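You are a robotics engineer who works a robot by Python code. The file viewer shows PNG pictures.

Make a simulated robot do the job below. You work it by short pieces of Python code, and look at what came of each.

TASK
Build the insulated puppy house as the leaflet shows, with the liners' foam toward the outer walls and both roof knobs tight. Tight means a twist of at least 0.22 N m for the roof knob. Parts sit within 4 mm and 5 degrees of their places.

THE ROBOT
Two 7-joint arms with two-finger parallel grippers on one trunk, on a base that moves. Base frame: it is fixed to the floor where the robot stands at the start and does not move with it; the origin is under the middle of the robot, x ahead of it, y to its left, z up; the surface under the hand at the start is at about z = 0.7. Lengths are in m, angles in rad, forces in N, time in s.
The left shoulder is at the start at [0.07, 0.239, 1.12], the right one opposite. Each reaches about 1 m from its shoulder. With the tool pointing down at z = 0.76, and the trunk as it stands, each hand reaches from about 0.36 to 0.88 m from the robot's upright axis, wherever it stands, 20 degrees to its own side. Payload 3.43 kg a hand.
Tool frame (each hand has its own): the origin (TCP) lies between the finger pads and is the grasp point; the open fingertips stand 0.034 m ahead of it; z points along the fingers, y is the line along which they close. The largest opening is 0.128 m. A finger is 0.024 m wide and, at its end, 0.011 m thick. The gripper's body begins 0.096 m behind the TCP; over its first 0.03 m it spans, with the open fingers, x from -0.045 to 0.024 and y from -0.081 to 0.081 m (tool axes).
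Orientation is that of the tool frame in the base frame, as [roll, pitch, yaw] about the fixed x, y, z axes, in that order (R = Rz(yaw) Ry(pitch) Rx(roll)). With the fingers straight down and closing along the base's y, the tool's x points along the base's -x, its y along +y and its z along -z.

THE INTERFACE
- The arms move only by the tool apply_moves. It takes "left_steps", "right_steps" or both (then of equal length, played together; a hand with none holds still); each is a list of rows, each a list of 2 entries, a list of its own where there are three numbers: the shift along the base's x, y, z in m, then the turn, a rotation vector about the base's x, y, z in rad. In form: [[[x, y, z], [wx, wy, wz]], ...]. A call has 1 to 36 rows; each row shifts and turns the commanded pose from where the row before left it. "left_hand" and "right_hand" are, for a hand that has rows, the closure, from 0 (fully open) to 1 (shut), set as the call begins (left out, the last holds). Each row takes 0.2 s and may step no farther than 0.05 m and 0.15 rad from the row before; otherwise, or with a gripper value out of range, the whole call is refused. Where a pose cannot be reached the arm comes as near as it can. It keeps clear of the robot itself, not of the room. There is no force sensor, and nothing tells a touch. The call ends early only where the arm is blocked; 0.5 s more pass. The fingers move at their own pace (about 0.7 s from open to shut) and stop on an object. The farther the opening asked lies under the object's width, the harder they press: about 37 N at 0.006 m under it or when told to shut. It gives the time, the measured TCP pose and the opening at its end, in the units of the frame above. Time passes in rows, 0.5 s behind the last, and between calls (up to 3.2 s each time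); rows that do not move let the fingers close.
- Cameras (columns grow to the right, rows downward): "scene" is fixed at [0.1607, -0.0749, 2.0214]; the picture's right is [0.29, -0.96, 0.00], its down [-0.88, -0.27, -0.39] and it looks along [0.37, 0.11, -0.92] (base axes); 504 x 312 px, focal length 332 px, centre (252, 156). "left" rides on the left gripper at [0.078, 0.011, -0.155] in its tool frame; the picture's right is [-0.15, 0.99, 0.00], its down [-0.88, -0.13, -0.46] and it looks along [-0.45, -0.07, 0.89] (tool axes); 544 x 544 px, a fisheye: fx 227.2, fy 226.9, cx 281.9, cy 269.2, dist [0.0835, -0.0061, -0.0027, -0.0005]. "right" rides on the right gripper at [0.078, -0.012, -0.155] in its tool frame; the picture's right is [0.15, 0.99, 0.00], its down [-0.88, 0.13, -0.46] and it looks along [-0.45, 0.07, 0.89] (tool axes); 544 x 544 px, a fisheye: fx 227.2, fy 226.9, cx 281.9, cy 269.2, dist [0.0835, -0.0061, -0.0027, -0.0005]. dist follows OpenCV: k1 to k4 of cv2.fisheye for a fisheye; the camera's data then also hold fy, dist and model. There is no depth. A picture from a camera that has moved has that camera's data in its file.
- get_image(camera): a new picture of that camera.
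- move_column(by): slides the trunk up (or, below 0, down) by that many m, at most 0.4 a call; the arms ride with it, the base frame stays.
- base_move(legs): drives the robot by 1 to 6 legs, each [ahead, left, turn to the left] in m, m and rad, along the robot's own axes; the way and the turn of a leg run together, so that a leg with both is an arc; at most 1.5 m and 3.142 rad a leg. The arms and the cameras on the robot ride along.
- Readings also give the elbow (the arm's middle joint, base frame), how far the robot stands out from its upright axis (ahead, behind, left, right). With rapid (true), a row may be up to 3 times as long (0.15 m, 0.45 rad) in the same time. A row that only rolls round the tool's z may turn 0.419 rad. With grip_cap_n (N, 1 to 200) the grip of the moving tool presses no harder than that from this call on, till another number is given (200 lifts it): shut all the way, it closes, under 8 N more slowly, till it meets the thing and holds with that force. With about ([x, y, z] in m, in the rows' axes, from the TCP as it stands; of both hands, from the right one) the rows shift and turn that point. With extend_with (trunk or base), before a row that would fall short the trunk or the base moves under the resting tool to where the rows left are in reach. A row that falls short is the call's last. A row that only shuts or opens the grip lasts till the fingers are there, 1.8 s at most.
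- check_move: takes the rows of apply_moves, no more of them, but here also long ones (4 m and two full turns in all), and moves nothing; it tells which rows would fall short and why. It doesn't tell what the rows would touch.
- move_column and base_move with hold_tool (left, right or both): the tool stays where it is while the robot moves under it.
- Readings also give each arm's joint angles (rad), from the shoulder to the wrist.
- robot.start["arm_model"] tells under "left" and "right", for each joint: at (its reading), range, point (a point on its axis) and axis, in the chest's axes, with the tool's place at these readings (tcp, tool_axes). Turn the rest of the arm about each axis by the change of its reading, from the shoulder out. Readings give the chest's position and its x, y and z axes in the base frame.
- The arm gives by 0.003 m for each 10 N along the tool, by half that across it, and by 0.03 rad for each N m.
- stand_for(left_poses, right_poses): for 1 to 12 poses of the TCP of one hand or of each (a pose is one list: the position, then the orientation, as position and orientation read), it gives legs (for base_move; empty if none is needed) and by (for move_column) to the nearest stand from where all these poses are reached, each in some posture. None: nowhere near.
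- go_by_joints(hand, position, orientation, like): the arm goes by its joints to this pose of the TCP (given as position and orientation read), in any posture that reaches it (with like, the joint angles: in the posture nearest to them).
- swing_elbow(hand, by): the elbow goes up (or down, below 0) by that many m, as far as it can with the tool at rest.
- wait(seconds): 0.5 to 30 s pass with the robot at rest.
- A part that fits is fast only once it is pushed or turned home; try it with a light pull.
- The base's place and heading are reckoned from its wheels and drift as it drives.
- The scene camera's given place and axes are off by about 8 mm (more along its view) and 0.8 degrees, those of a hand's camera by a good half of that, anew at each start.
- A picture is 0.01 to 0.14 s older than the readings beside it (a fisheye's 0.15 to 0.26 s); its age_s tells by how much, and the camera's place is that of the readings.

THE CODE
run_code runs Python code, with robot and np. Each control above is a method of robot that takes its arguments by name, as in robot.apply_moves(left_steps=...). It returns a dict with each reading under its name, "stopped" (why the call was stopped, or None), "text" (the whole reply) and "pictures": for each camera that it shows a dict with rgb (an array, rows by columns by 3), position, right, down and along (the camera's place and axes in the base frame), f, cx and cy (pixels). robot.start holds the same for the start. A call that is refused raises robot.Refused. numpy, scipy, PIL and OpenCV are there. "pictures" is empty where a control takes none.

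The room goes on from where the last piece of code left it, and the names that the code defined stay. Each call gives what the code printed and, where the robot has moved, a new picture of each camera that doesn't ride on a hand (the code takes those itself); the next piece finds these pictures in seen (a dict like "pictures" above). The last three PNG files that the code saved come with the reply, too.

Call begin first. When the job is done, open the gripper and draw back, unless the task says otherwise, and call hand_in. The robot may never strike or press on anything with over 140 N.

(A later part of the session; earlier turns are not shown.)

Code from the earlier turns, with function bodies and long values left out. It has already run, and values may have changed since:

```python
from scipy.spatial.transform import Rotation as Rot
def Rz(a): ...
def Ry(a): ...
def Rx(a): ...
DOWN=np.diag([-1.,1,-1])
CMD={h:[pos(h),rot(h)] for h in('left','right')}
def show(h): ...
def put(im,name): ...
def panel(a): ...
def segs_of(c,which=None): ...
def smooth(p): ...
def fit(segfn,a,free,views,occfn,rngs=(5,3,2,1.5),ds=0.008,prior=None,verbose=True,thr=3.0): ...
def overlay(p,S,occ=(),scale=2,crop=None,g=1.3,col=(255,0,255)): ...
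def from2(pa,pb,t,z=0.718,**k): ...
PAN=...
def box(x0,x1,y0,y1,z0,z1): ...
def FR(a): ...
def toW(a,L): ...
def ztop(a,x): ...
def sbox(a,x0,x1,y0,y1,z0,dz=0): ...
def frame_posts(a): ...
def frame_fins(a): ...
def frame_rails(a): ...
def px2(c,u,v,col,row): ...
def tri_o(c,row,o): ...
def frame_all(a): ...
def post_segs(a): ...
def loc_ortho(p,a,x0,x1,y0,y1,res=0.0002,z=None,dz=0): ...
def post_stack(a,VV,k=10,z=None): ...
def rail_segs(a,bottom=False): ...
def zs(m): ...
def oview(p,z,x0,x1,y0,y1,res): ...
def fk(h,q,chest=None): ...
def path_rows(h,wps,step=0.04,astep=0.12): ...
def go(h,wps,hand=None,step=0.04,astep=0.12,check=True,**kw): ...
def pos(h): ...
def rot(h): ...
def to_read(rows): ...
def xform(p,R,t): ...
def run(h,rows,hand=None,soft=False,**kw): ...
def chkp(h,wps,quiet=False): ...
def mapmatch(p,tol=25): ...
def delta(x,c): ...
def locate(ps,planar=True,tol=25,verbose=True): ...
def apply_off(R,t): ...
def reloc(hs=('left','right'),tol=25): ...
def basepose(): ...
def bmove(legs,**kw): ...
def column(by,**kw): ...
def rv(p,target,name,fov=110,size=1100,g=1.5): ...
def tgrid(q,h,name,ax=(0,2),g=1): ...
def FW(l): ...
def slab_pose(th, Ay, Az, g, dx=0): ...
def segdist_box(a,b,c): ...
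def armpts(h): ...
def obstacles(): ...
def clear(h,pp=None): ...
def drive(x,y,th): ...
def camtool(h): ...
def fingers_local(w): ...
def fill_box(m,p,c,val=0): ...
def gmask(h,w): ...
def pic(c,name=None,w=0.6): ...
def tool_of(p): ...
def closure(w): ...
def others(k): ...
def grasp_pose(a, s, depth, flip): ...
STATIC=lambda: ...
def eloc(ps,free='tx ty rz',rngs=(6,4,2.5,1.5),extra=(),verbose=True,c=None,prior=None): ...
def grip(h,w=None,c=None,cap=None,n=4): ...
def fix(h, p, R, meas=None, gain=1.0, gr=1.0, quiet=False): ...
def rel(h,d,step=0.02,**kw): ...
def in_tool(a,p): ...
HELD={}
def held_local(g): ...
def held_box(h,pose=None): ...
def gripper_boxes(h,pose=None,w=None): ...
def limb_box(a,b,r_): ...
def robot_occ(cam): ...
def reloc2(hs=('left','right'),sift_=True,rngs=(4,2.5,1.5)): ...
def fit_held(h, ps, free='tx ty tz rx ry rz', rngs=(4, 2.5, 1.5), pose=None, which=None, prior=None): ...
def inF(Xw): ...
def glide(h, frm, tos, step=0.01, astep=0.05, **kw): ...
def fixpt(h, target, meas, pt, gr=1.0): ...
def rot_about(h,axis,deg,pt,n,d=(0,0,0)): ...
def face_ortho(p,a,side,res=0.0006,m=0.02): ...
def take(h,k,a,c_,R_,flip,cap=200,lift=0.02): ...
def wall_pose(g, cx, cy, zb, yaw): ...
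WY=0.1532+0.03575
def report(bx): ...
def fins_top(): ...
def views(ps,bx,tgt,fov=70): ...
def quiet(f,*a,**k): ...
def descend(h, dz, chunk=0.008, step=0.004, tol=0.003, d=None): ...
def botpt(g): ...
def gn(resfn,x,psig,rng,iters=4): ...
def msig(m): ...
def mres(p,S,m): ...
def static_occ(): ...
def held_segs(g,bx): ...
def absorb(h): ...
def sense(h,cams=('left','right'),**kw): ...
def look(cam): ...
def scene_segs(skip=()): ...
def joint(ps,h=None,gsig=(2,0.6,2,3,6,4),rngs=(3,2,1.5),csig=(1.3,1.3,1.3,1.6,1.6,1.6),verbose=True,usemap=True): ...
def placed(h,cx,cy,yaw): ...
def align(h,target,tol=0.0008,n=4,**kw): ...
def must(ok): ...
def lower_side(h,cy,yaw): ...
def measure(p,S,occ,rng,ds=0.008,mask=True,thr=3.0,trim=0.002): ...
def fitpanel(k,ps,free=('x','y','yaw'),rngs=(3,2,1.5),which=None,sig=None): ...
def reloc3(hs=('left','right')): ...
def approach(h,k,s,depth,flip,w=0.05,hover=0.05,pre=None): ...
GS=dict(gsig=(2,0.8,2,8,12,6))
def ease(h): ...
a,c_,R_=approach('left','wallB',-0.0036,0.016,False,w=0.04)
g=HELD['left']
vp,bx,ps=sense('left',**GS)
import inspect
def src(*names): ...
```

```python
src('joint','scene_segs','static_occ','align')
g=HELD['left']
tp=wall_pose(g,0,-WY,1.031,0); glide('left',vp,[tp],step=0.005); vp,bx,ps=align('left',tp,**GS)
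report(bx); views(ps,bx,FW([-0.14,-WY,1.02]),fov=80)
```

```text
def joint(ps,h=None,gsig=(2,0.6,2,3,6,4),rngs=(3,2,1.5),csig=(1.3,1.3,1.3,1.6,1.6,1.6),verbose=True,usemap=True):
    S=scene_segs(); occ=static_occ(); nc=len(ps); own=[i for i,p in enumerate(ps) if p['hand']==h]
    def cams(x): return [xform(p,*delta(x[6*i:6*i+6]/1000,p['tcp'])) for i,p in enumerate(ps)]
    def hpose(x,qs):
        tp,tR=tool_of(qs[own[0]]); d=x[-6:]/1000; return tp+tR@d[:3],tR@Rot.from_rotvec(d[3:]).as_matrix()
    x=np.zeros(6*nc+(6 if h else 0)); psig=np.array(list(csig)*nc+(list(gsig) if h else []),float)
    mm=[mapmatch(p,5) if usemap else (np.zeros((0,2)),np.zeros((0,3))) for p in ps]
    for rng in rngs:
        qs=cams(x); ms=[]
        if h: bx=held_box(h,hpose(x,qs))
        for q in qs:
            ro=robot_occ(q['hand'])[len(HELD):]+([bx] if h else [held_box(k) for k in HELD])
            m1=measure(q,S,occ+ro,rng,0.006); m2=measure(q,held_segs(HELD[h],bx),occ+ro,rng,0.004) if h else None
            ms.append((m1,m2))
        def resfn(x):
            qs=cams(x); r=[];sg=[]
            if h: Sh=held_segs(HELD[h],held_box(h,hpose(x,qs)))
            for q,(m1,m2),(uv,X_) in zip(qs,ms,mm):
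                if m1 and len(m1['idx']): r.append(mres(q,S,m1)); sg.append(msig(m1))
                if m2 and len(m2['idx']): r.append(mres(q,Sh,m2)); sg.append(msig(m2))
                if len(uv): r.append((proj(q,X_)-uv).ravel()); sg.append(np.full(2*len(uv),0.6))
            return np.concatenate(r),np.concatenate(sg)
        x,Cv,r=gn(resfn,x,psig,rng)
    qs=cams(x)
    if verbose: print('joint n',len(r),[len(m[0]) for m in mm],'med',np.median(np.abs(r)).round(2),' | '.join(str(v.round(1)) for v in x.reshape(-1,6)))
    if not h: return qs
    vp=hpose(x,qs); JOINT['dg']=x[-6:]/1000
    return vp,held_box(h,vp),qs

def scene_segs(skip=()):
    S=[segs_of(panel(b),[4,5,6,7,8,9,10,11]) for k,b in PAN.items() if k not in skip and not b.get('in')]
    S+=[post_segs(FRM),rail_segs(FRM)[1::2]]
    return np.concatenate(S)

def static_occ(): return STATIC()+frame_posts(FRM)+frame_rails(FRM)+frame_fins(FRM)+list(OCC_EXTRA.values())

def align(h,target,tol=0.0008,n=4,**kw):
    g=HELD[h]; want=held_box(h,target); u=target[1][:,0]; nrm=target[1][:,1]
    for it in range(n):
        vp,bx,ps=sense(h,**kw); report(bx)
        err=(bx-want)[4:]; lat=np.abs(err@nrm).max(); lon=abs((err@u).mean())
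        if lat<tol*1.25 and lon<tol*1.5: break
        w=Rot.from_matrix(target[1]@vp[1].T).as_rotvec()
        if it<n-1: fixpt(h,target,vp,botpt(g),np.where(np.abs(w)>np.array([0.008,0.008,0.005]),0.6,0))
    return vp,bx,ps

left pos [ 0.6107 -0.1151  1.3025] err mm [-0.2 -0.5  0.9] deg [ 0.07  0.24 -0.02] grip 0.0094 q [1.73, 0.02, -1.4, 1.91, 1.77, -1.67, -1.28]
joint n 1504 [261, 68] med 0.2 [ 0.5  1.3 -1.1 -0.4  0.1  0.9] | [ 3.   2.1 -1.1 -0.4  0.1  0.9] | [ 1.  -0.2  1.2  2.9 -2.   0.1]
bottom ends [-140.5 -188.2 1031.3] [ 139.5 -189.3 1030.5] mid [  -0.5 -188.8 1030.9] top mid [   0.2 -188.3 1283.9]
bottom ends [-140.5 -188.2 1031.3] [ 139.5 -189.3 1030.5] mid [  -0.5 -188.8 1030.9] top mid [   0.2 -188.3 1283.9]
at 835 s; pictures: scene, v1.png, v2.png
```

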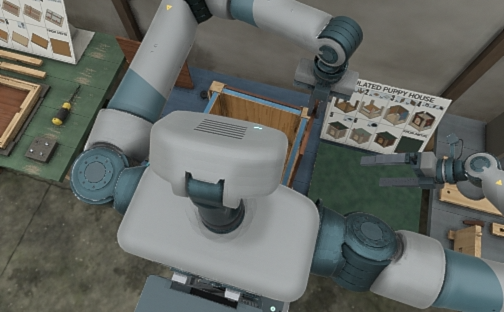

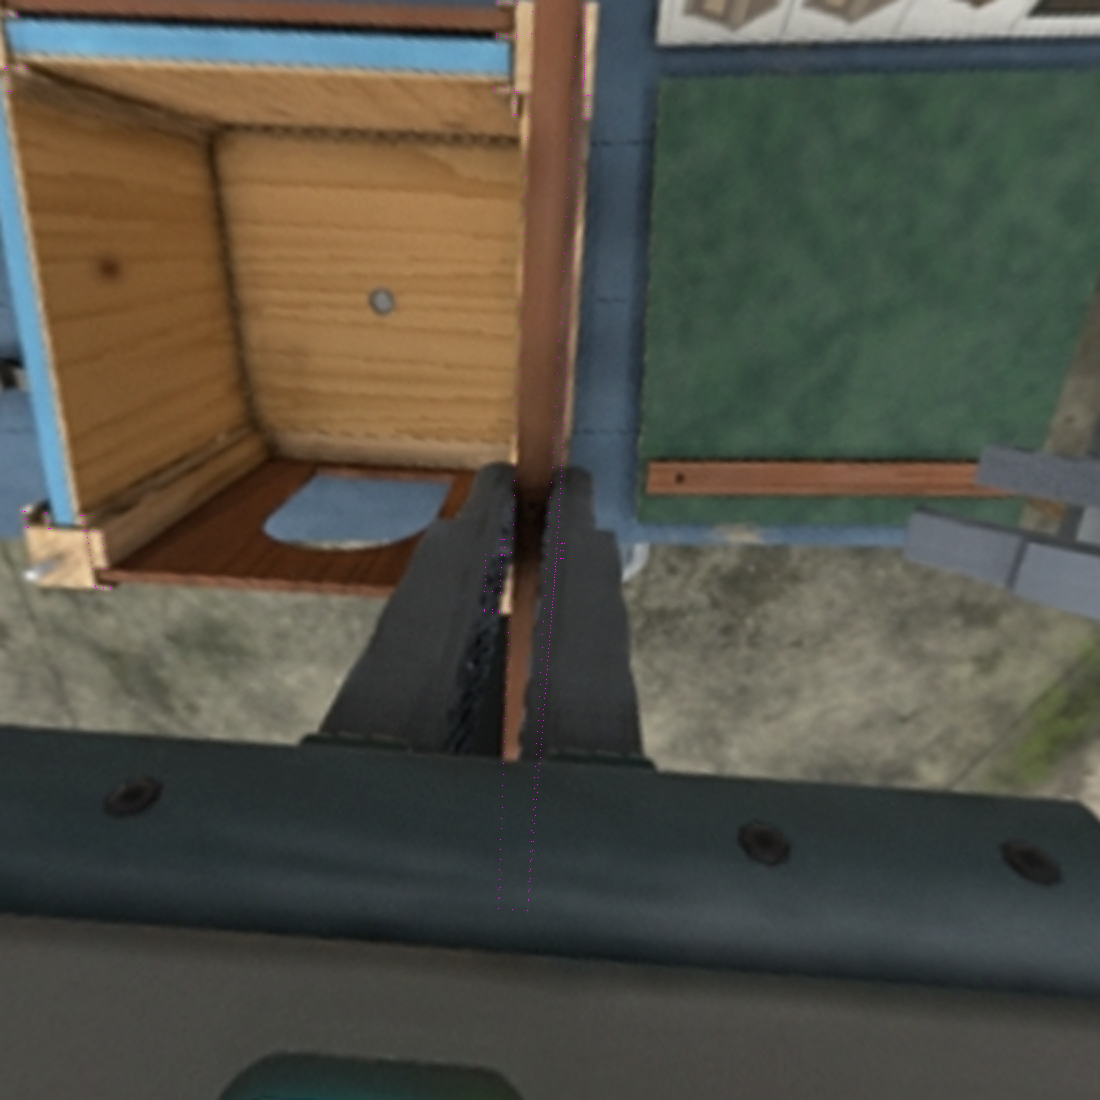

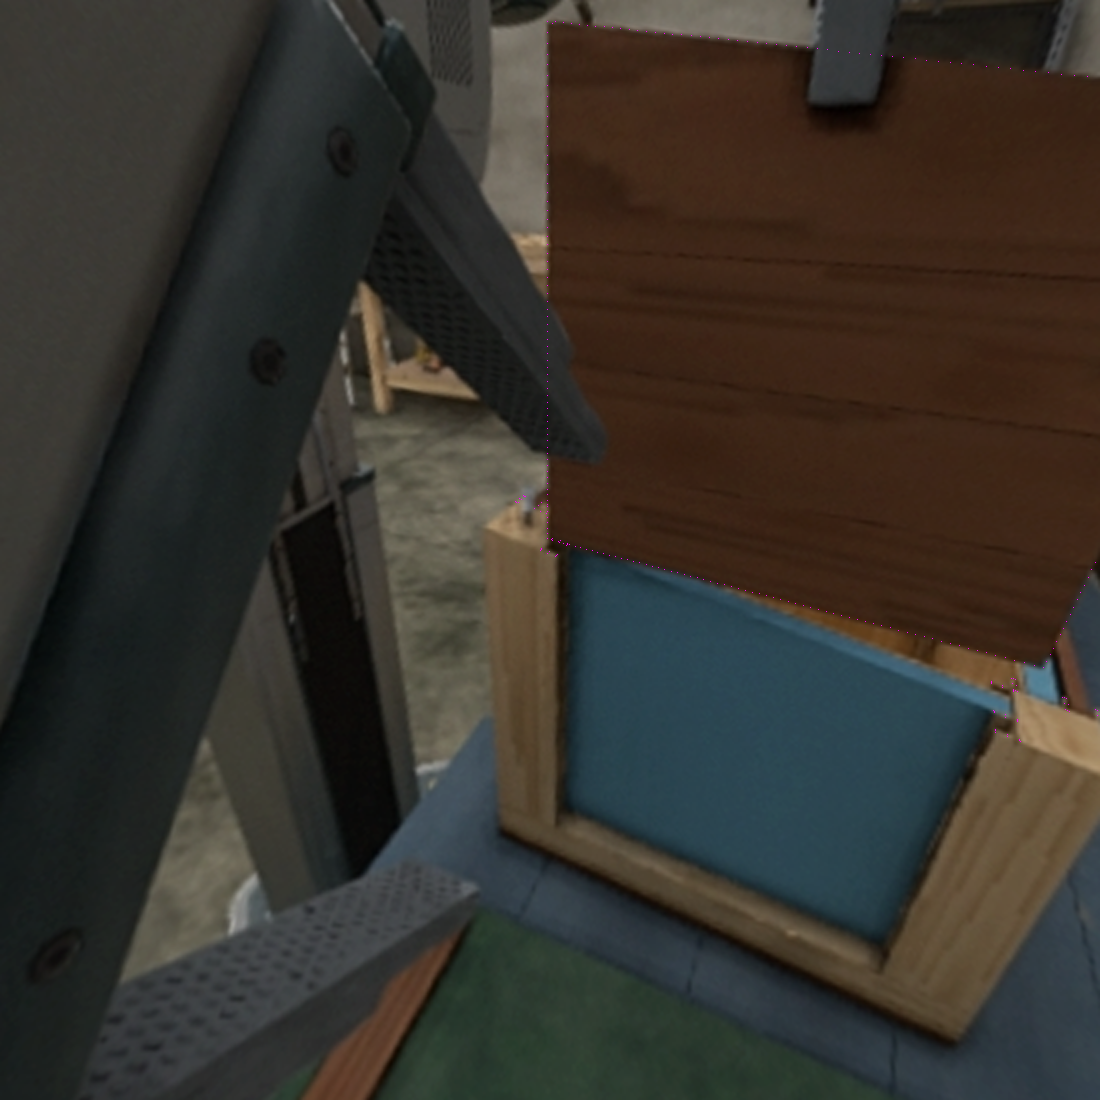

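```python
absorb('left'); g=HELD['left']
vp,bx,ps=lower_side('left',-WY,0)
views(ps,bx,FW([0,-WY,0.97]),fov=90)
```

```text
down 0.018 lag 0.3 turn [-0.   -0.06  0.  ]
joint n 1454 [243, 67] med 0.2 [-0.1  1.5 -1.  -0.2  1.8  0.6] | [ 2.7  1.9 -1.1 -0.1 -0.6  0.6] | [-0.3  0.1 -0.6  0.9  1.3  0.3]
bottom ends [-140.7 -188.6 1013. ] [ 139.3 -189.8 1012.9] mid [  -0.7 -189.2 1012.9] top mid [  -0.7 -189.  1265.9]
joint n 1556 [266, 70] med 0.2 [-0.2  1.9 -0.2  0.3  1.1  0.9] | [ 2.7  1.7 -1.3  0.5 -0.4  0.8] | [-0.3  0.3 -0.6  1.7  0.8  0. ]
bottom ends [-140.8 -188.6  992.7] [ 139.2 -189.8  992.1] mid [  -0.8 -189.2  992.4] top mid [  -0.3 -189.2 1245.4]
down 0.021 lag 0.1 turn [ 0.11 -0.01  0.12]
joint n 1506 [245, 75] med 0.21 [ 0.8  2.6 -0.8 -0.3  0.5  0.7] | [ 2.9  1.8 -1.3  0.5 -0.3  0.4] | [-0.3  0.3 -0.5  2.2  1.1 -1.1]
bottom ends [-140.3 -188.2  971.2] [ 139.7 -189.   970.6] mid [  -0.3 -188.6  970.9] top mid [   0.1 -188.8 1223.9]
down 0.1 lag -0.1 turn [0. 0. 0.]
joint n 1427 [204, 72] med 0.24 [ 1.   1.8 -1.7 -3.2 -0.4  1. ] | [ 2.5  1.7 -1.6  1.4 -1.2  0.8] | [-0.5  0.3 -0.7  1.5  2.1 -2. ]
bottom ends [-140.5 -188.1  872.2] [ 139.5 -188.8  872.2] mid [  -0.5 -188.4  872.2] top mid [  -0.5 -188.  1125.2]
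left elbow [0.698 0.21  1.396] wrist [ 0.61  -0.117  1.38 ] ['upper 0.288 post1', 'fore 0.303 post0']
at 849 s; pictures: scene, v1.png, v2.png
```

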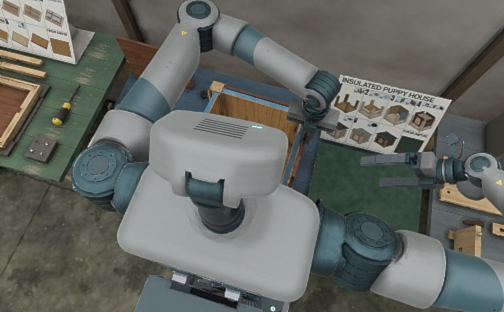

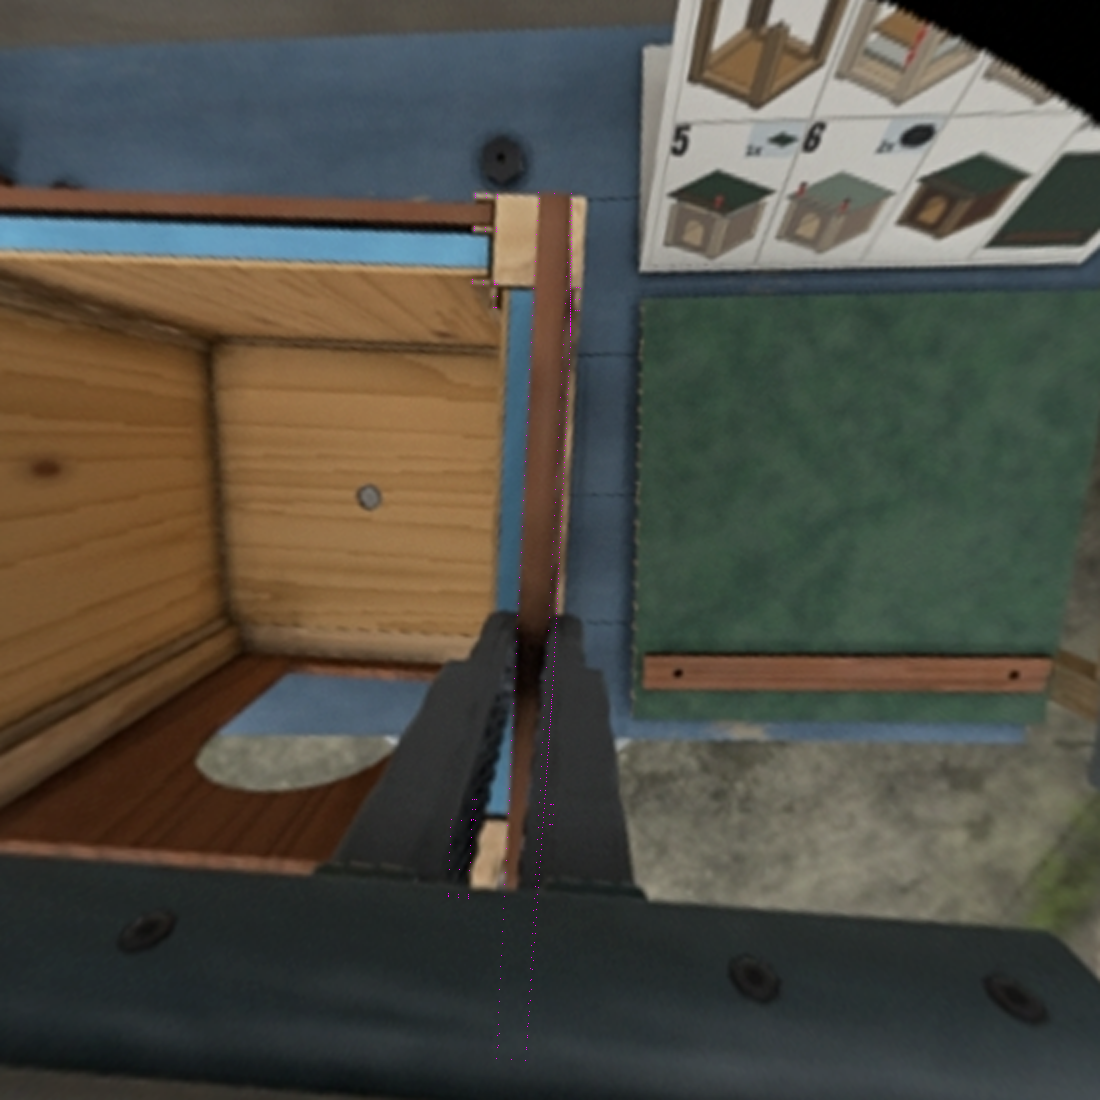

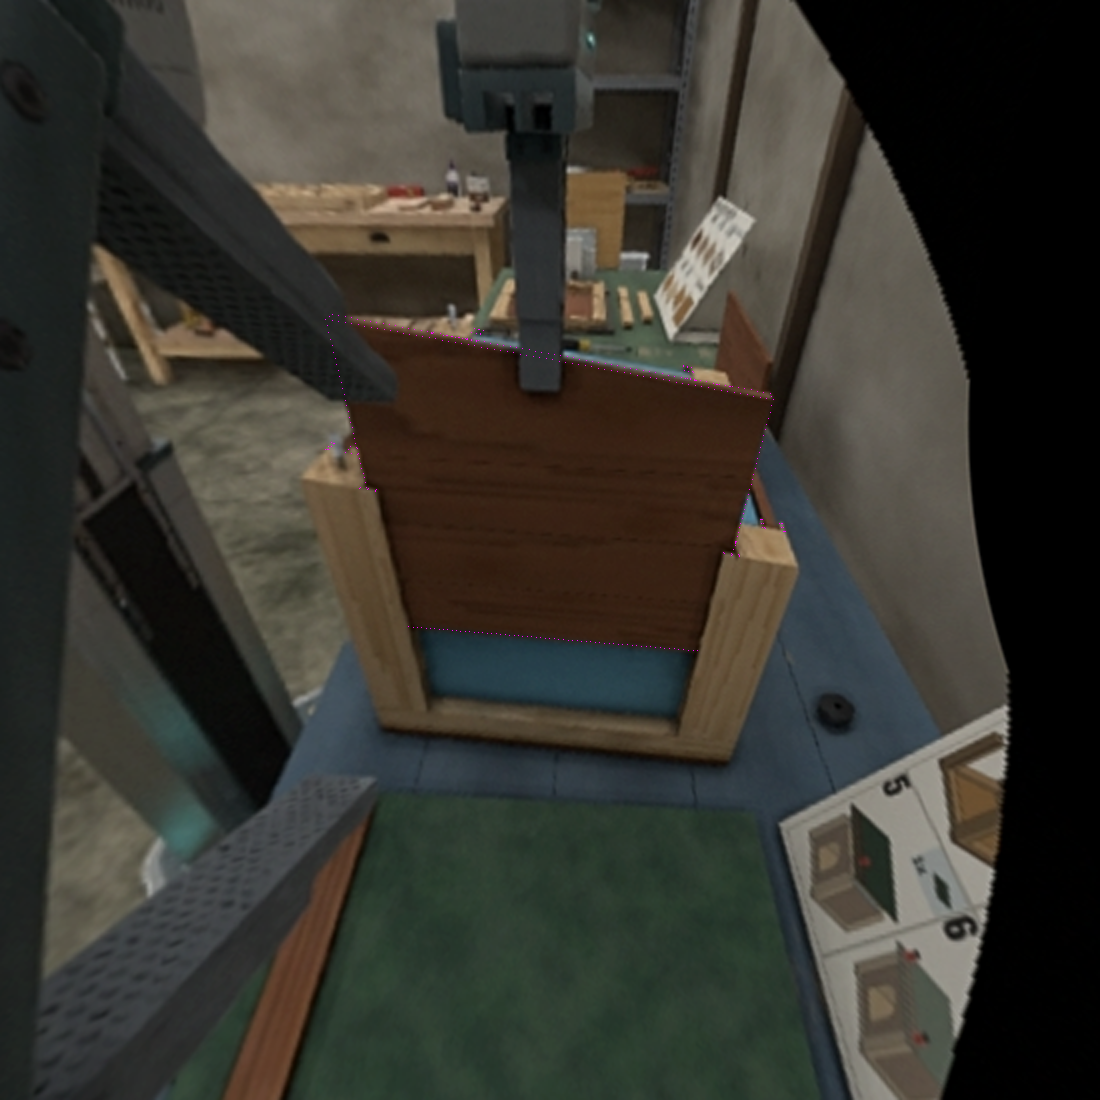

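```python
tip=tool_of(ps[0])[0][2]-0.034; print(tip)
must(descend('left',tip-1.0075,chunk=0.015,step=0.008))
vp,bx,ps=sense('left'); report(bx); print(tool_of(ps[0])[0][2]-0.034)
views(ps,bx,FW([0,-WY,0.97]),fov=80)
```

```text
1.1095091706983584
down 0.10200917069835835 lag -0.4 turn [ 0.06 -0.   -0.11]
joint n 1268 [160, 77] med 0.23 [-0.5  0.6 -1.7 -1.3 -0.5  0.6] | [ 3.   1.5 -1.3  0.8 -0.1  1.1] | [-0.4  0.1 -1.6  1.3  0.  -1.2]
bottom ends [-141.  -188.2  771.5] [ 139.  -189.1  770.7] mid [  -1.  -188.6  771.1] top mid [  -0.3 -188.6 1024.1]
1.0075286976020823
at 855 s; pictures: scene, v1.png, v2.png
```

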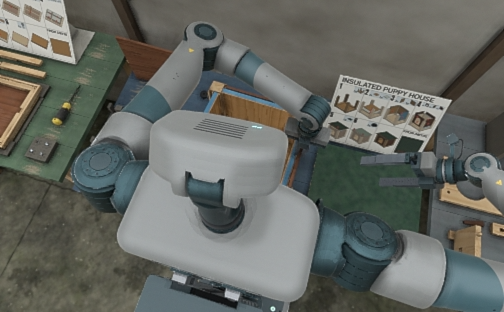

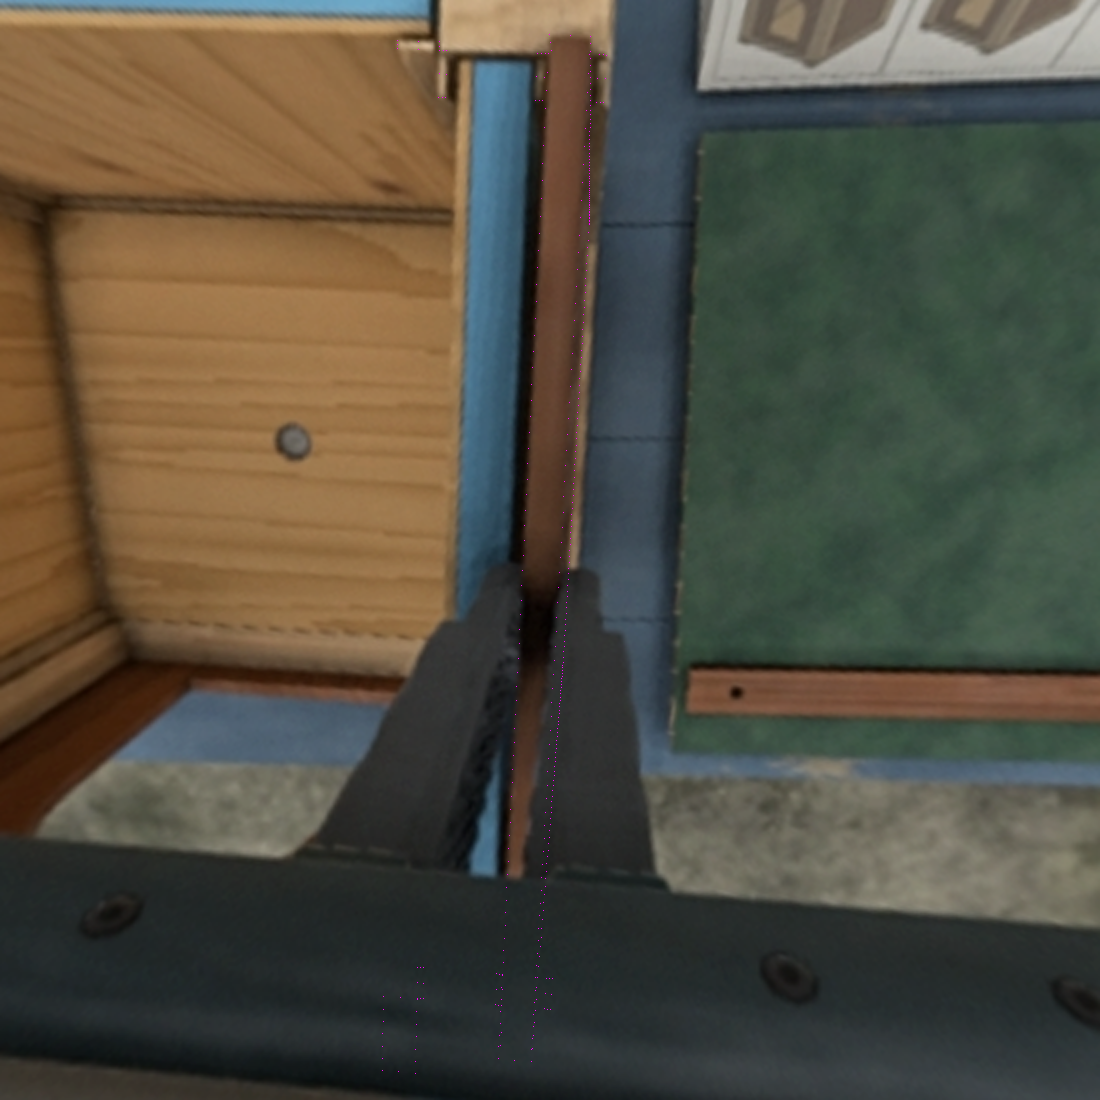

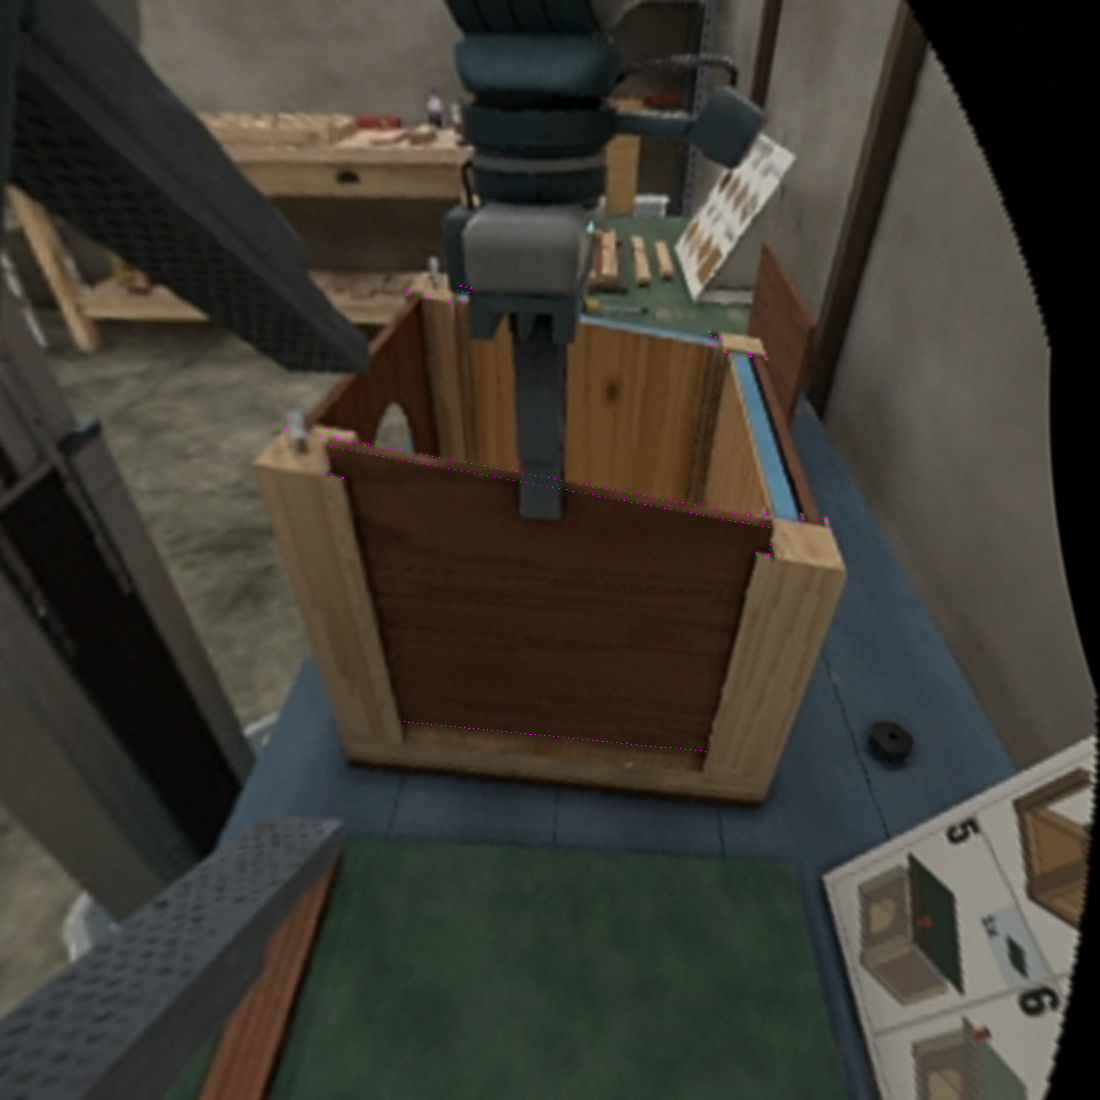

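```python
must(descend('left',0.0025))
ease('left'); g=HELD['left']; placed('left',0,-WY,0)
rel('left',[0,0,0.06])
ps=joint([pic('left'),pic('right',w=0)])
a=dict(PAN['wallB']); print(a)
bx=panel(a)
views(ps,bx,FW([0,-WY,0.95]),fov=80)
```

```text
down 0.0025 lag 0.8 turn [0. 0. 0.]
grip 0.0098
grip 0.0099
grip 0.0099
grip 0.0099
grip 0.0162
grip 0.03
left pos [ 0.6107 -0.1166  1.0987] err mm [-0.9 -2.3  1.5] deg [ 0.04 -0.22  0.15] grip 0.03 q [1.44, 0.02, -1.7, 1.93, 1.39, -1.49, -1.26]
joint n 1116 [196, 84] med 0.25 [ 0.1  1.9 -0.2  0.4  1.2  0.4] | [ 2.6  1.2 -1.3  1.  -0.9  0.7]
{'in': True, 'x': np.float64(0.6181837467136617), 'y': np.float64(-0.11664352216621819), 'z': np.float64(0.7478), 'yaw': -2.5810766072806683, 'w': 0.28, 't': 0.01, 'h': 0.253, 'dh': -0.0392, 'lean': 0, 'tip': 0}
at 863 s; pictures: scene, v1.png, v2.png
```

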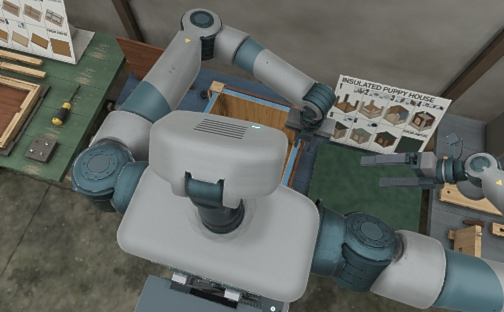

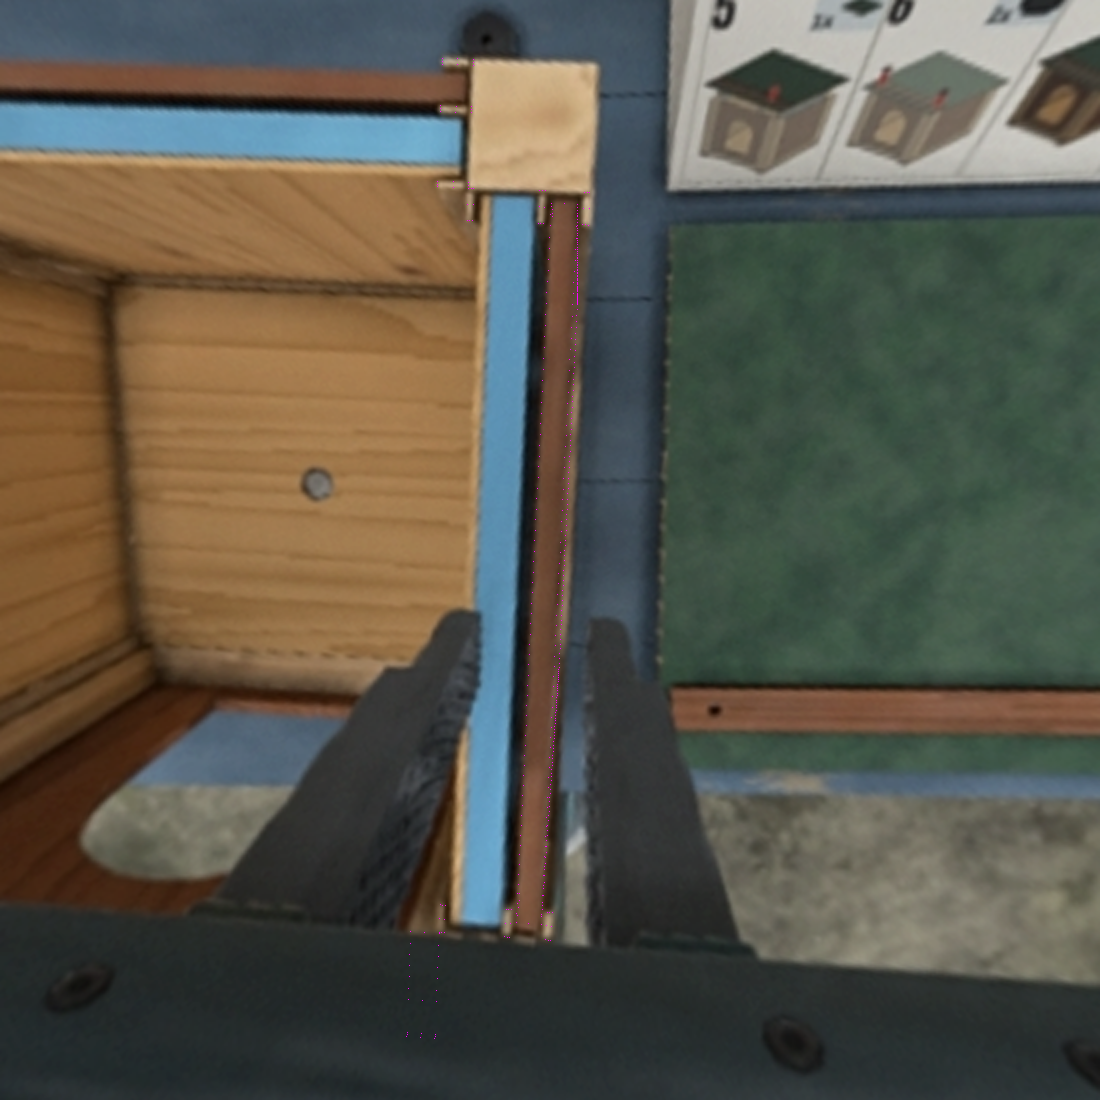

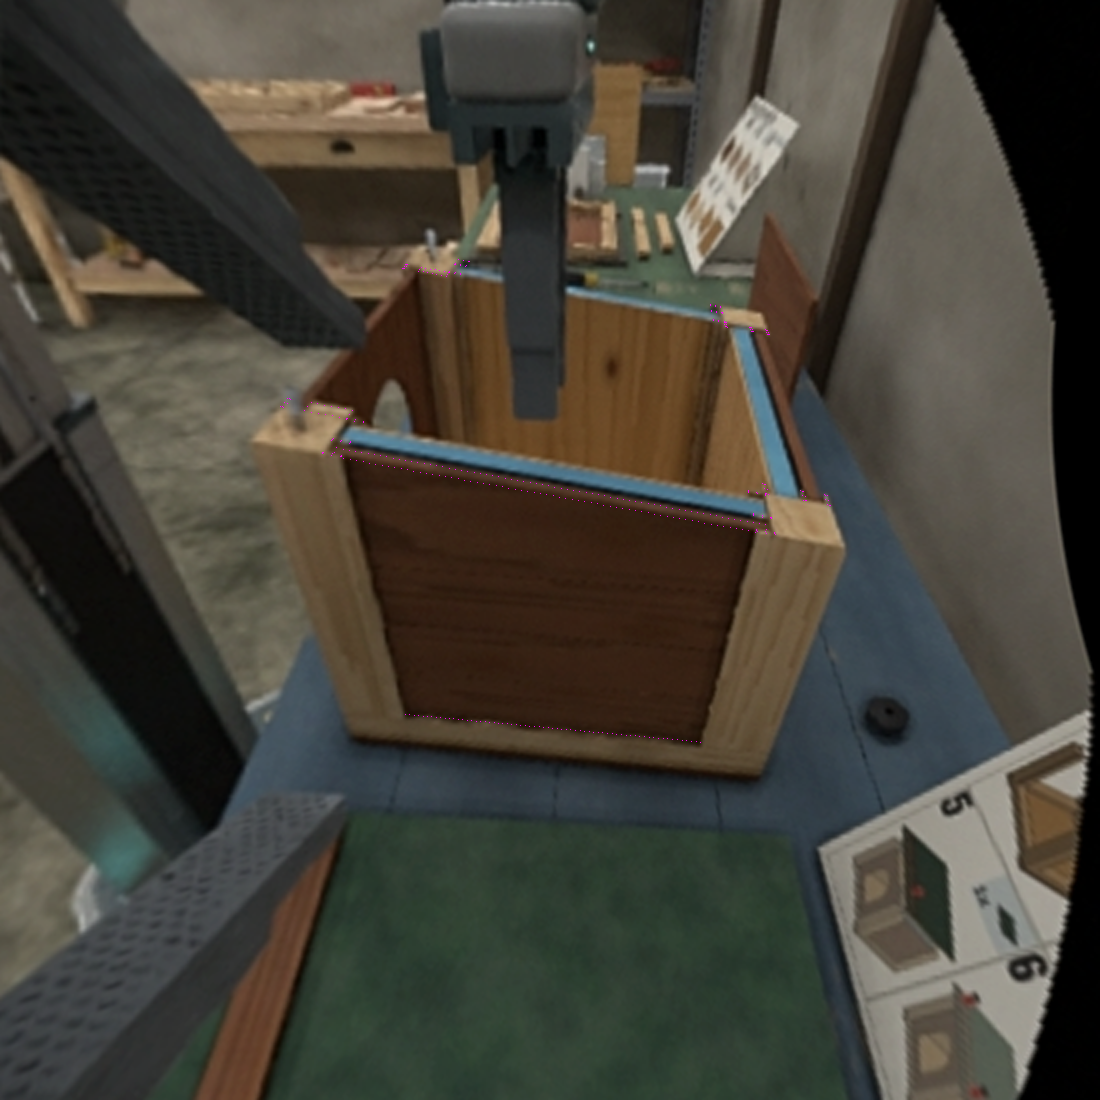

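```python
rel('left',[0,0,0.12],step=0.04)
go('right',[((0.56,-0.38,1.26),None)])
go('left',[((0.66,0.15,1.22),Rz(-135)@DOWN),((0.68,0.30,1.2),Rz(-86.4)@DOWN)]); clear('left')
drive(0.2,0.25,0)
reloc3()
print(basepose()); show('left'); show('right')
gp,gR=grasp_pose(PAN['wallF'],0.0036,0.016,False); print(gp,gR.round(2))
print(chkp('left',[(gp+[0,0,0.15],gR),(gp,gR)]))
```

```text
left pos [ 0.6117 -0.116   1.2204] err mm [ 0.1 -1.7  3.2] deg [ 0.05 -0.1   0.15] grip 0.03 q [1.62, 0.02, -1.53, 1.96, 1.62, -1.59, -1.25]
right pos [ 0.5615 -0.3814  1.2602] err mm [ 1.5 -1.4  0.2] deg [-0.18  0.23 -0.14] grip 0.1278 q [1.2, 1.72, -1.28, 2.14, -0.72, 1.18, 0.22]
left pos [0.6815 0.2982 1.202 ] err mm [ 1.5 -1.8  2. ] deg [0.1  0.21 0.06] grip 0.03 q [1.58, 1.04, -1.55, 2.19, 1.59, -1.59, -0.36]
left elbow [0.513 0.59  1.431] wrist [0.681 0.297 1.438] ['upper 0.307 post1', 'fore 0.368 post1']
base [ 0.2023  0.248  -0.0044] stands out [0.55, 0.299, 0.659, 0.744]
locate: n 260 inl 204 med 0.35 delta mm/mrad [ 3.5 -2.5  0.   0.   0.   3.4]
joint n 1141 [182, 68] med 0.18 [-1.7  0.8 -2.6 -0.7 -0.5  0.6] | [-1.8  3.9  0.9 -0.6  0.3  1.2]
[0.2059 0.2504 0.002 ]
left pos [0.6891 0.5491 1.2015] err mm [-0.3  4.3 -2.1] deg [-0.06 -0.    0.  ] grip 0.03 q [1.58, 1.05, -1.55, 2.19, 1.59, -1.59, -0.36]
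right pos [ 0.571  -0.1306  1.2594] err mm [0.3 4.2 1. ] deg [-0.34 -0.11  0.12] grip 0.1278 q [1.27, 1.71, -1.36, 2.13, -0.73, 1.19, 0.22]
[0.923  0.5721 0.975 ] [[-0.06  1.    0.  ]
 [ 1.    0.06  0.  ]
 [ 0.    0.   -1.  ]]
every row is in reach
True
at 872 s; pictures: scene
```

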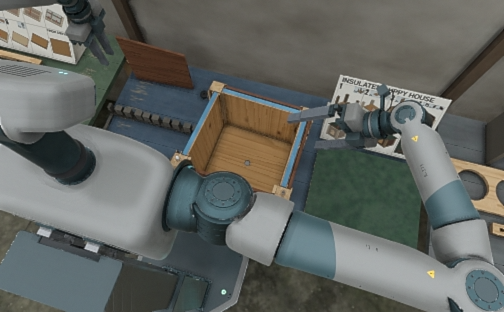

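```python
a,c_,R_=approach('left','wallF',0.0036,0.016,False,w=0.04); print(a)
```

```text
left pos [0.9231 0.5751 1.041 ] err mm [ 0.1  2.9 -0. ] deg [ 0.11  0.1  -0.14] grip 0.04 q [1.36, 0.66, -1.6, 1.22, 1.47, -1.36, -0.94]
left elbow [0.629 0.724 1.351] wrist [0.923 0.574 1.277] ['upper 0.362 post1', 'fore 0.267 wallF']
wallF n 280 med 0.24 {'x': 4.0, 'y': -0.1, 'yaw': -1.7} sd [0.1 0.1 0.5]
in tool [-7.   3.6 82.6] [-3.  -2.6 -0. ]
left pos [0.9274 0.5726 1.0039] err mm [ 0.9  3.4 -1. ] deg [-0.16  0.31 -0.03] grip 0.04 q [1.3, 0.63, -1.6, 1.15, 1.45, -1.31, -0.97]
wallF n 142 med 0.75 {'x': -1.1, 'y': -1.4, 'yaw': 0.7} sd [0.2 0.2 0.8]
in tool [-3.2 -6.  47.3] [-0.8  6.3 -4.9]
left pos [0.9209 0.5731 0.9751] err mm [ 0.4  4.2 -1. ] deg [-0.27  0.05  0.09] grip 0.04 q [1.27, 0.62, -1.62, 1.13, 1.44, -1.25, -0.96]
wallF n 113 med 0.38 {'x': 5.2, 'y': -0.6, 'yaw': 4.3} sd [0.1 0.1 1.1]
in tool [-4.   5.5 19.3] [ 1.3  2.  -2.7]
{'x': np.float64(0.928406848789849), 'y': np.float64(0.5679316159606376), 'z': 0.7035, 'yaw': np.float64(94.02148486061802), 'w': 0.28, 't': 0.01, 'h': 0.253, 'dh': 0.0392, 'lean': 0, 'tip': 0}
at 879 s; pictures: scene, v1.png
```

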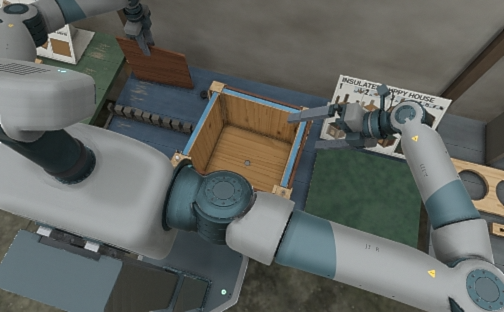

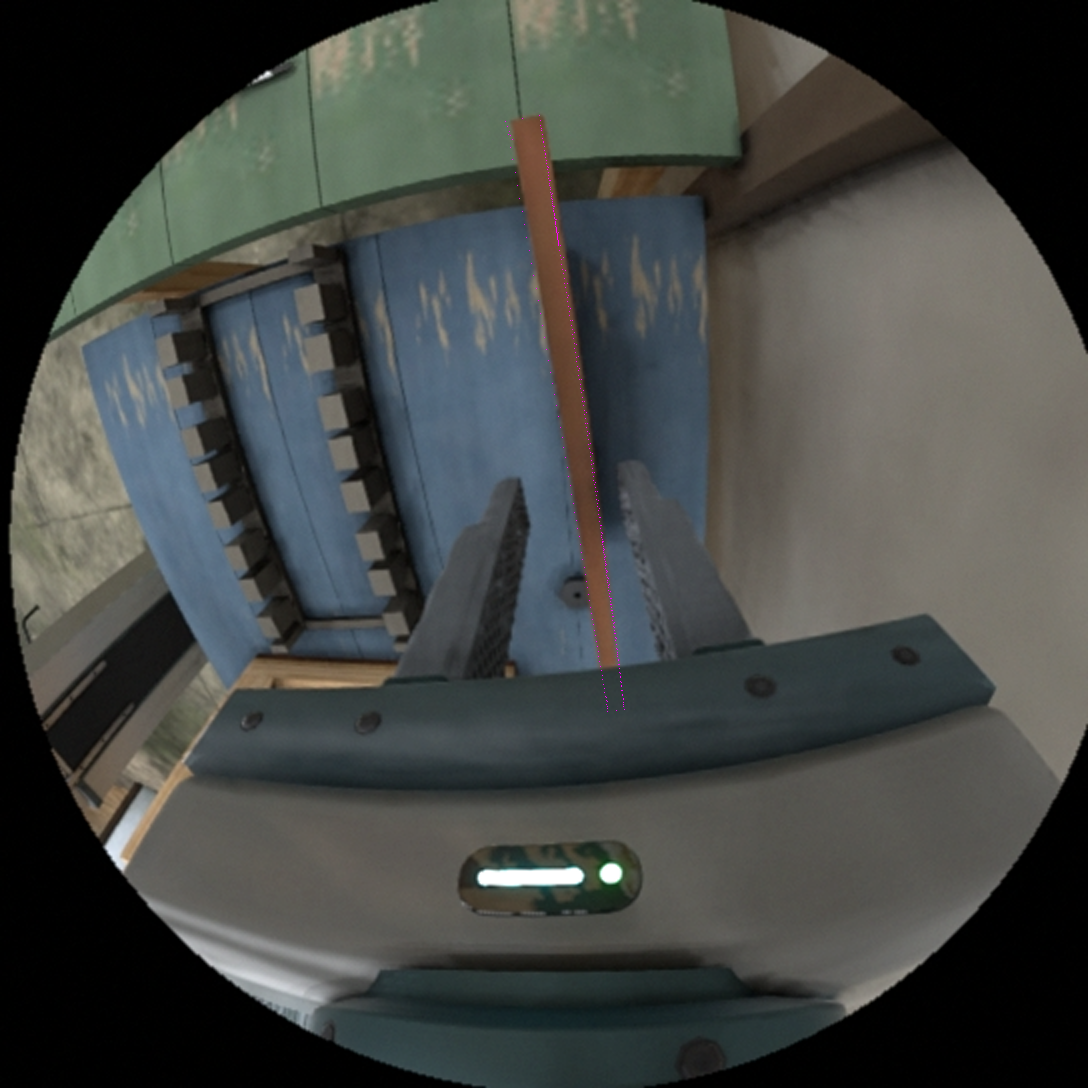

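```python
p=pic('left')
for it in range(3):
    a=fitpanel('wallF',[p],rngs=(4,2.5,1.5))
c_,R_=in_tool(a,p); print((c_*1000).round(1))
gp,gR=grasp_pose(a,0.0036,0.016,False); glide('left',tool_of(p),[(gp,gR)],step=0.004)
p=pic('left')
for it in range(2):
    a=fitpanel('wallF',[p],rngs=(4,2.5,1.5))
c_,R_=in_tool(a,p); print((c_*1000).round(1),(Rot.from_matrix(R_@np.diag([1.,-1,-1])).as_rotvec()*1000).round(1))
put(overlay(p,segs_of(panel(a)),[panel(a)],scale=3,crop=(200,40,380,380)),'v1')
```

```text
wallF n 124 med 0.44 {'x': 5.3, 'y': -0.6, 'yaw': 3.0} sd [0.1 0.1 1. ]
wallF n 124 med 0.44 {'x': 5.3, 'y': -0.6, 'yaw': 3.0} sd [0.1 0.1 1. ]
wallF n 124 med 0.44 {'x': 5.3, 'y': -0.6, 'yaw': 3.0} sd [0.1 0.1 1. ]
[-4.   5.7 19.3]
left pos [0.9258 0.5732 0.9747] err mm [-0.5  4.4 -0.6] deg [-0.38  0.03 -0.09] grip 0.04 q [1.27, 0.61, -1.62, 1.1, 1.44, -1.26, -0.98]
wallF n 119 med 0.38 {'x': -0.3, 'y': -2.1, 'yaw': -0.3} sd [0.2 0.1 0.8]
wallF n 119 med 0.38 {'x': -0.3, 'y': -2.1, 'yaw': -0.3} sd [0.2 0.1 0.8]
[-4.2 -3.6 17.7] [3.9 2.2 3.7]
at 880 s; pictures: scene, v1.png
```

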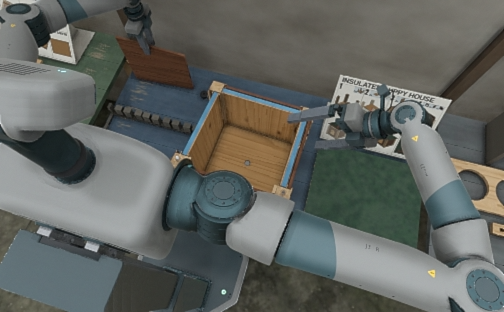

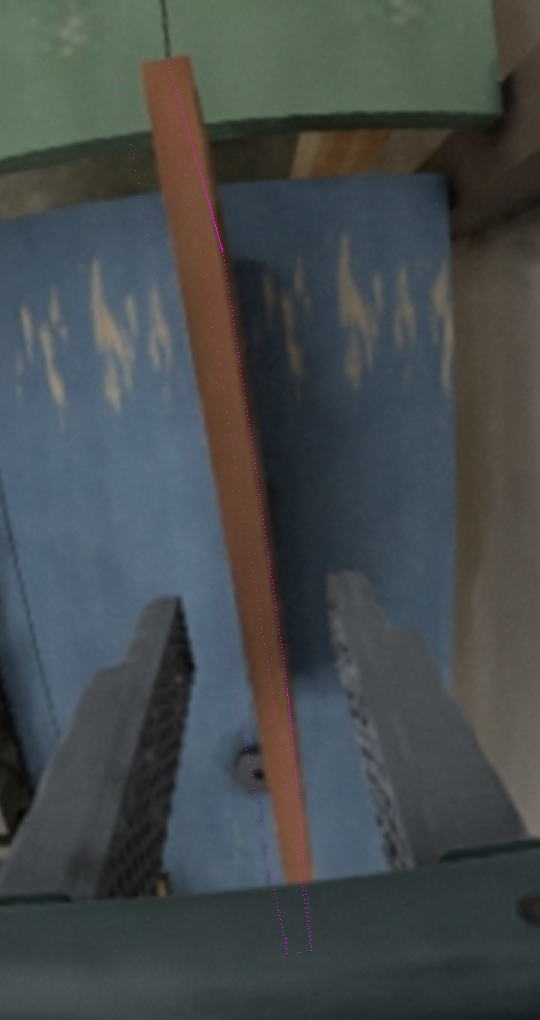

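```python
PAN['wallF'].update(x=0.9285,y=0.568,yaw=93.8)
a=fitpanel('wallF',[p],rngs=(3,2,1.5))
c_,R_=in_tool(a,p); print((c_*1000).round(1),(Rot.from_matrix(R_@np.diag([1.,-1,-1])).as_rotvec()*1000).round(1))
put(overlay(p,segs_of(panel(a)),[panel(a)],scale=3,crop=(200,40,380,380)),'v1')
```

```text
wallF n 195 med 0.23 {'x': -1.2, 'y': -1.2, 'yaw': -3.1} sd [0.1 0.1 0.5]
[-4.2  0.7 17.7] [3.9 2.2 4.8]
at 880 s; pictures: v1.png
```

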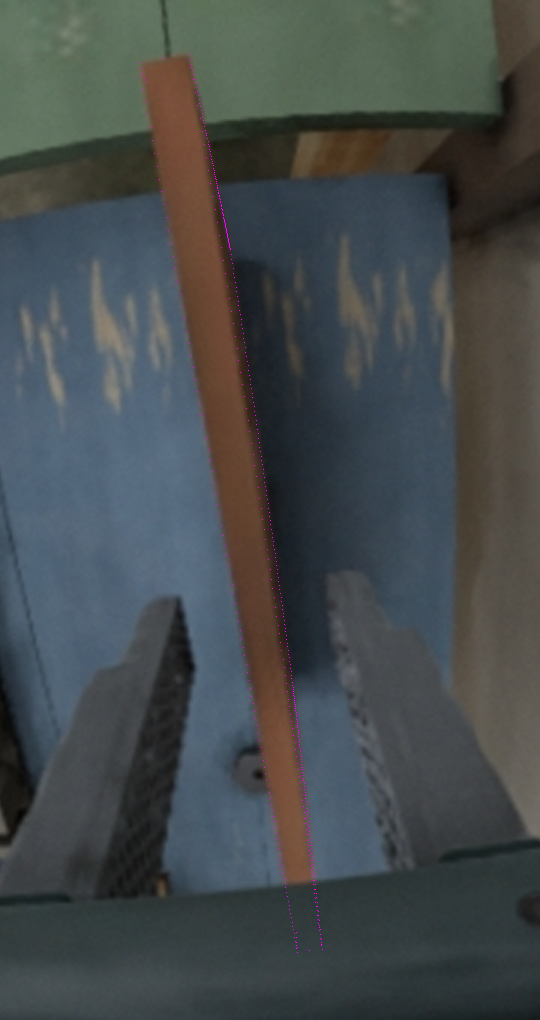

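```python
take('left','wallF',a,c_,R_,False)
g=HELD['left']
tp=wall_pose(g,0,WY,1.08,180); print(tp[0],tp[1].round(2))
```

```text
grip 0.0182
grip 0.0097
left pos [0.9277 0.5736 0.9931] err mm [ 0.8  4.7 -2.2] deg [-0.33  0.16  0.02] grip 0.0097 q [1.29, 0.62, -1.61, 1.13, 1.44, -1.29, -0.96]
{'R': array([[ 1.    ,  0.    ,  0.0022],
       [ 0.    ,  1.    ,  0.    ],
       [-0.0022,  0.    ,  1.    ]]), 'c': array([-0.0039,  0.    ,  0.1442]), 't': 0.01, 'L': 0.253, 'w': 0.28, 'dh': 0.0392, 'name': 'wallF'}
[0.631  0.2611 1.3507] [[-1.    0.05  0.  ]
 [ 0.05  1.   -0.  ]
 [-0.    0.   -1.  ]]
at 885 s; pictures: scene, v1.png
```

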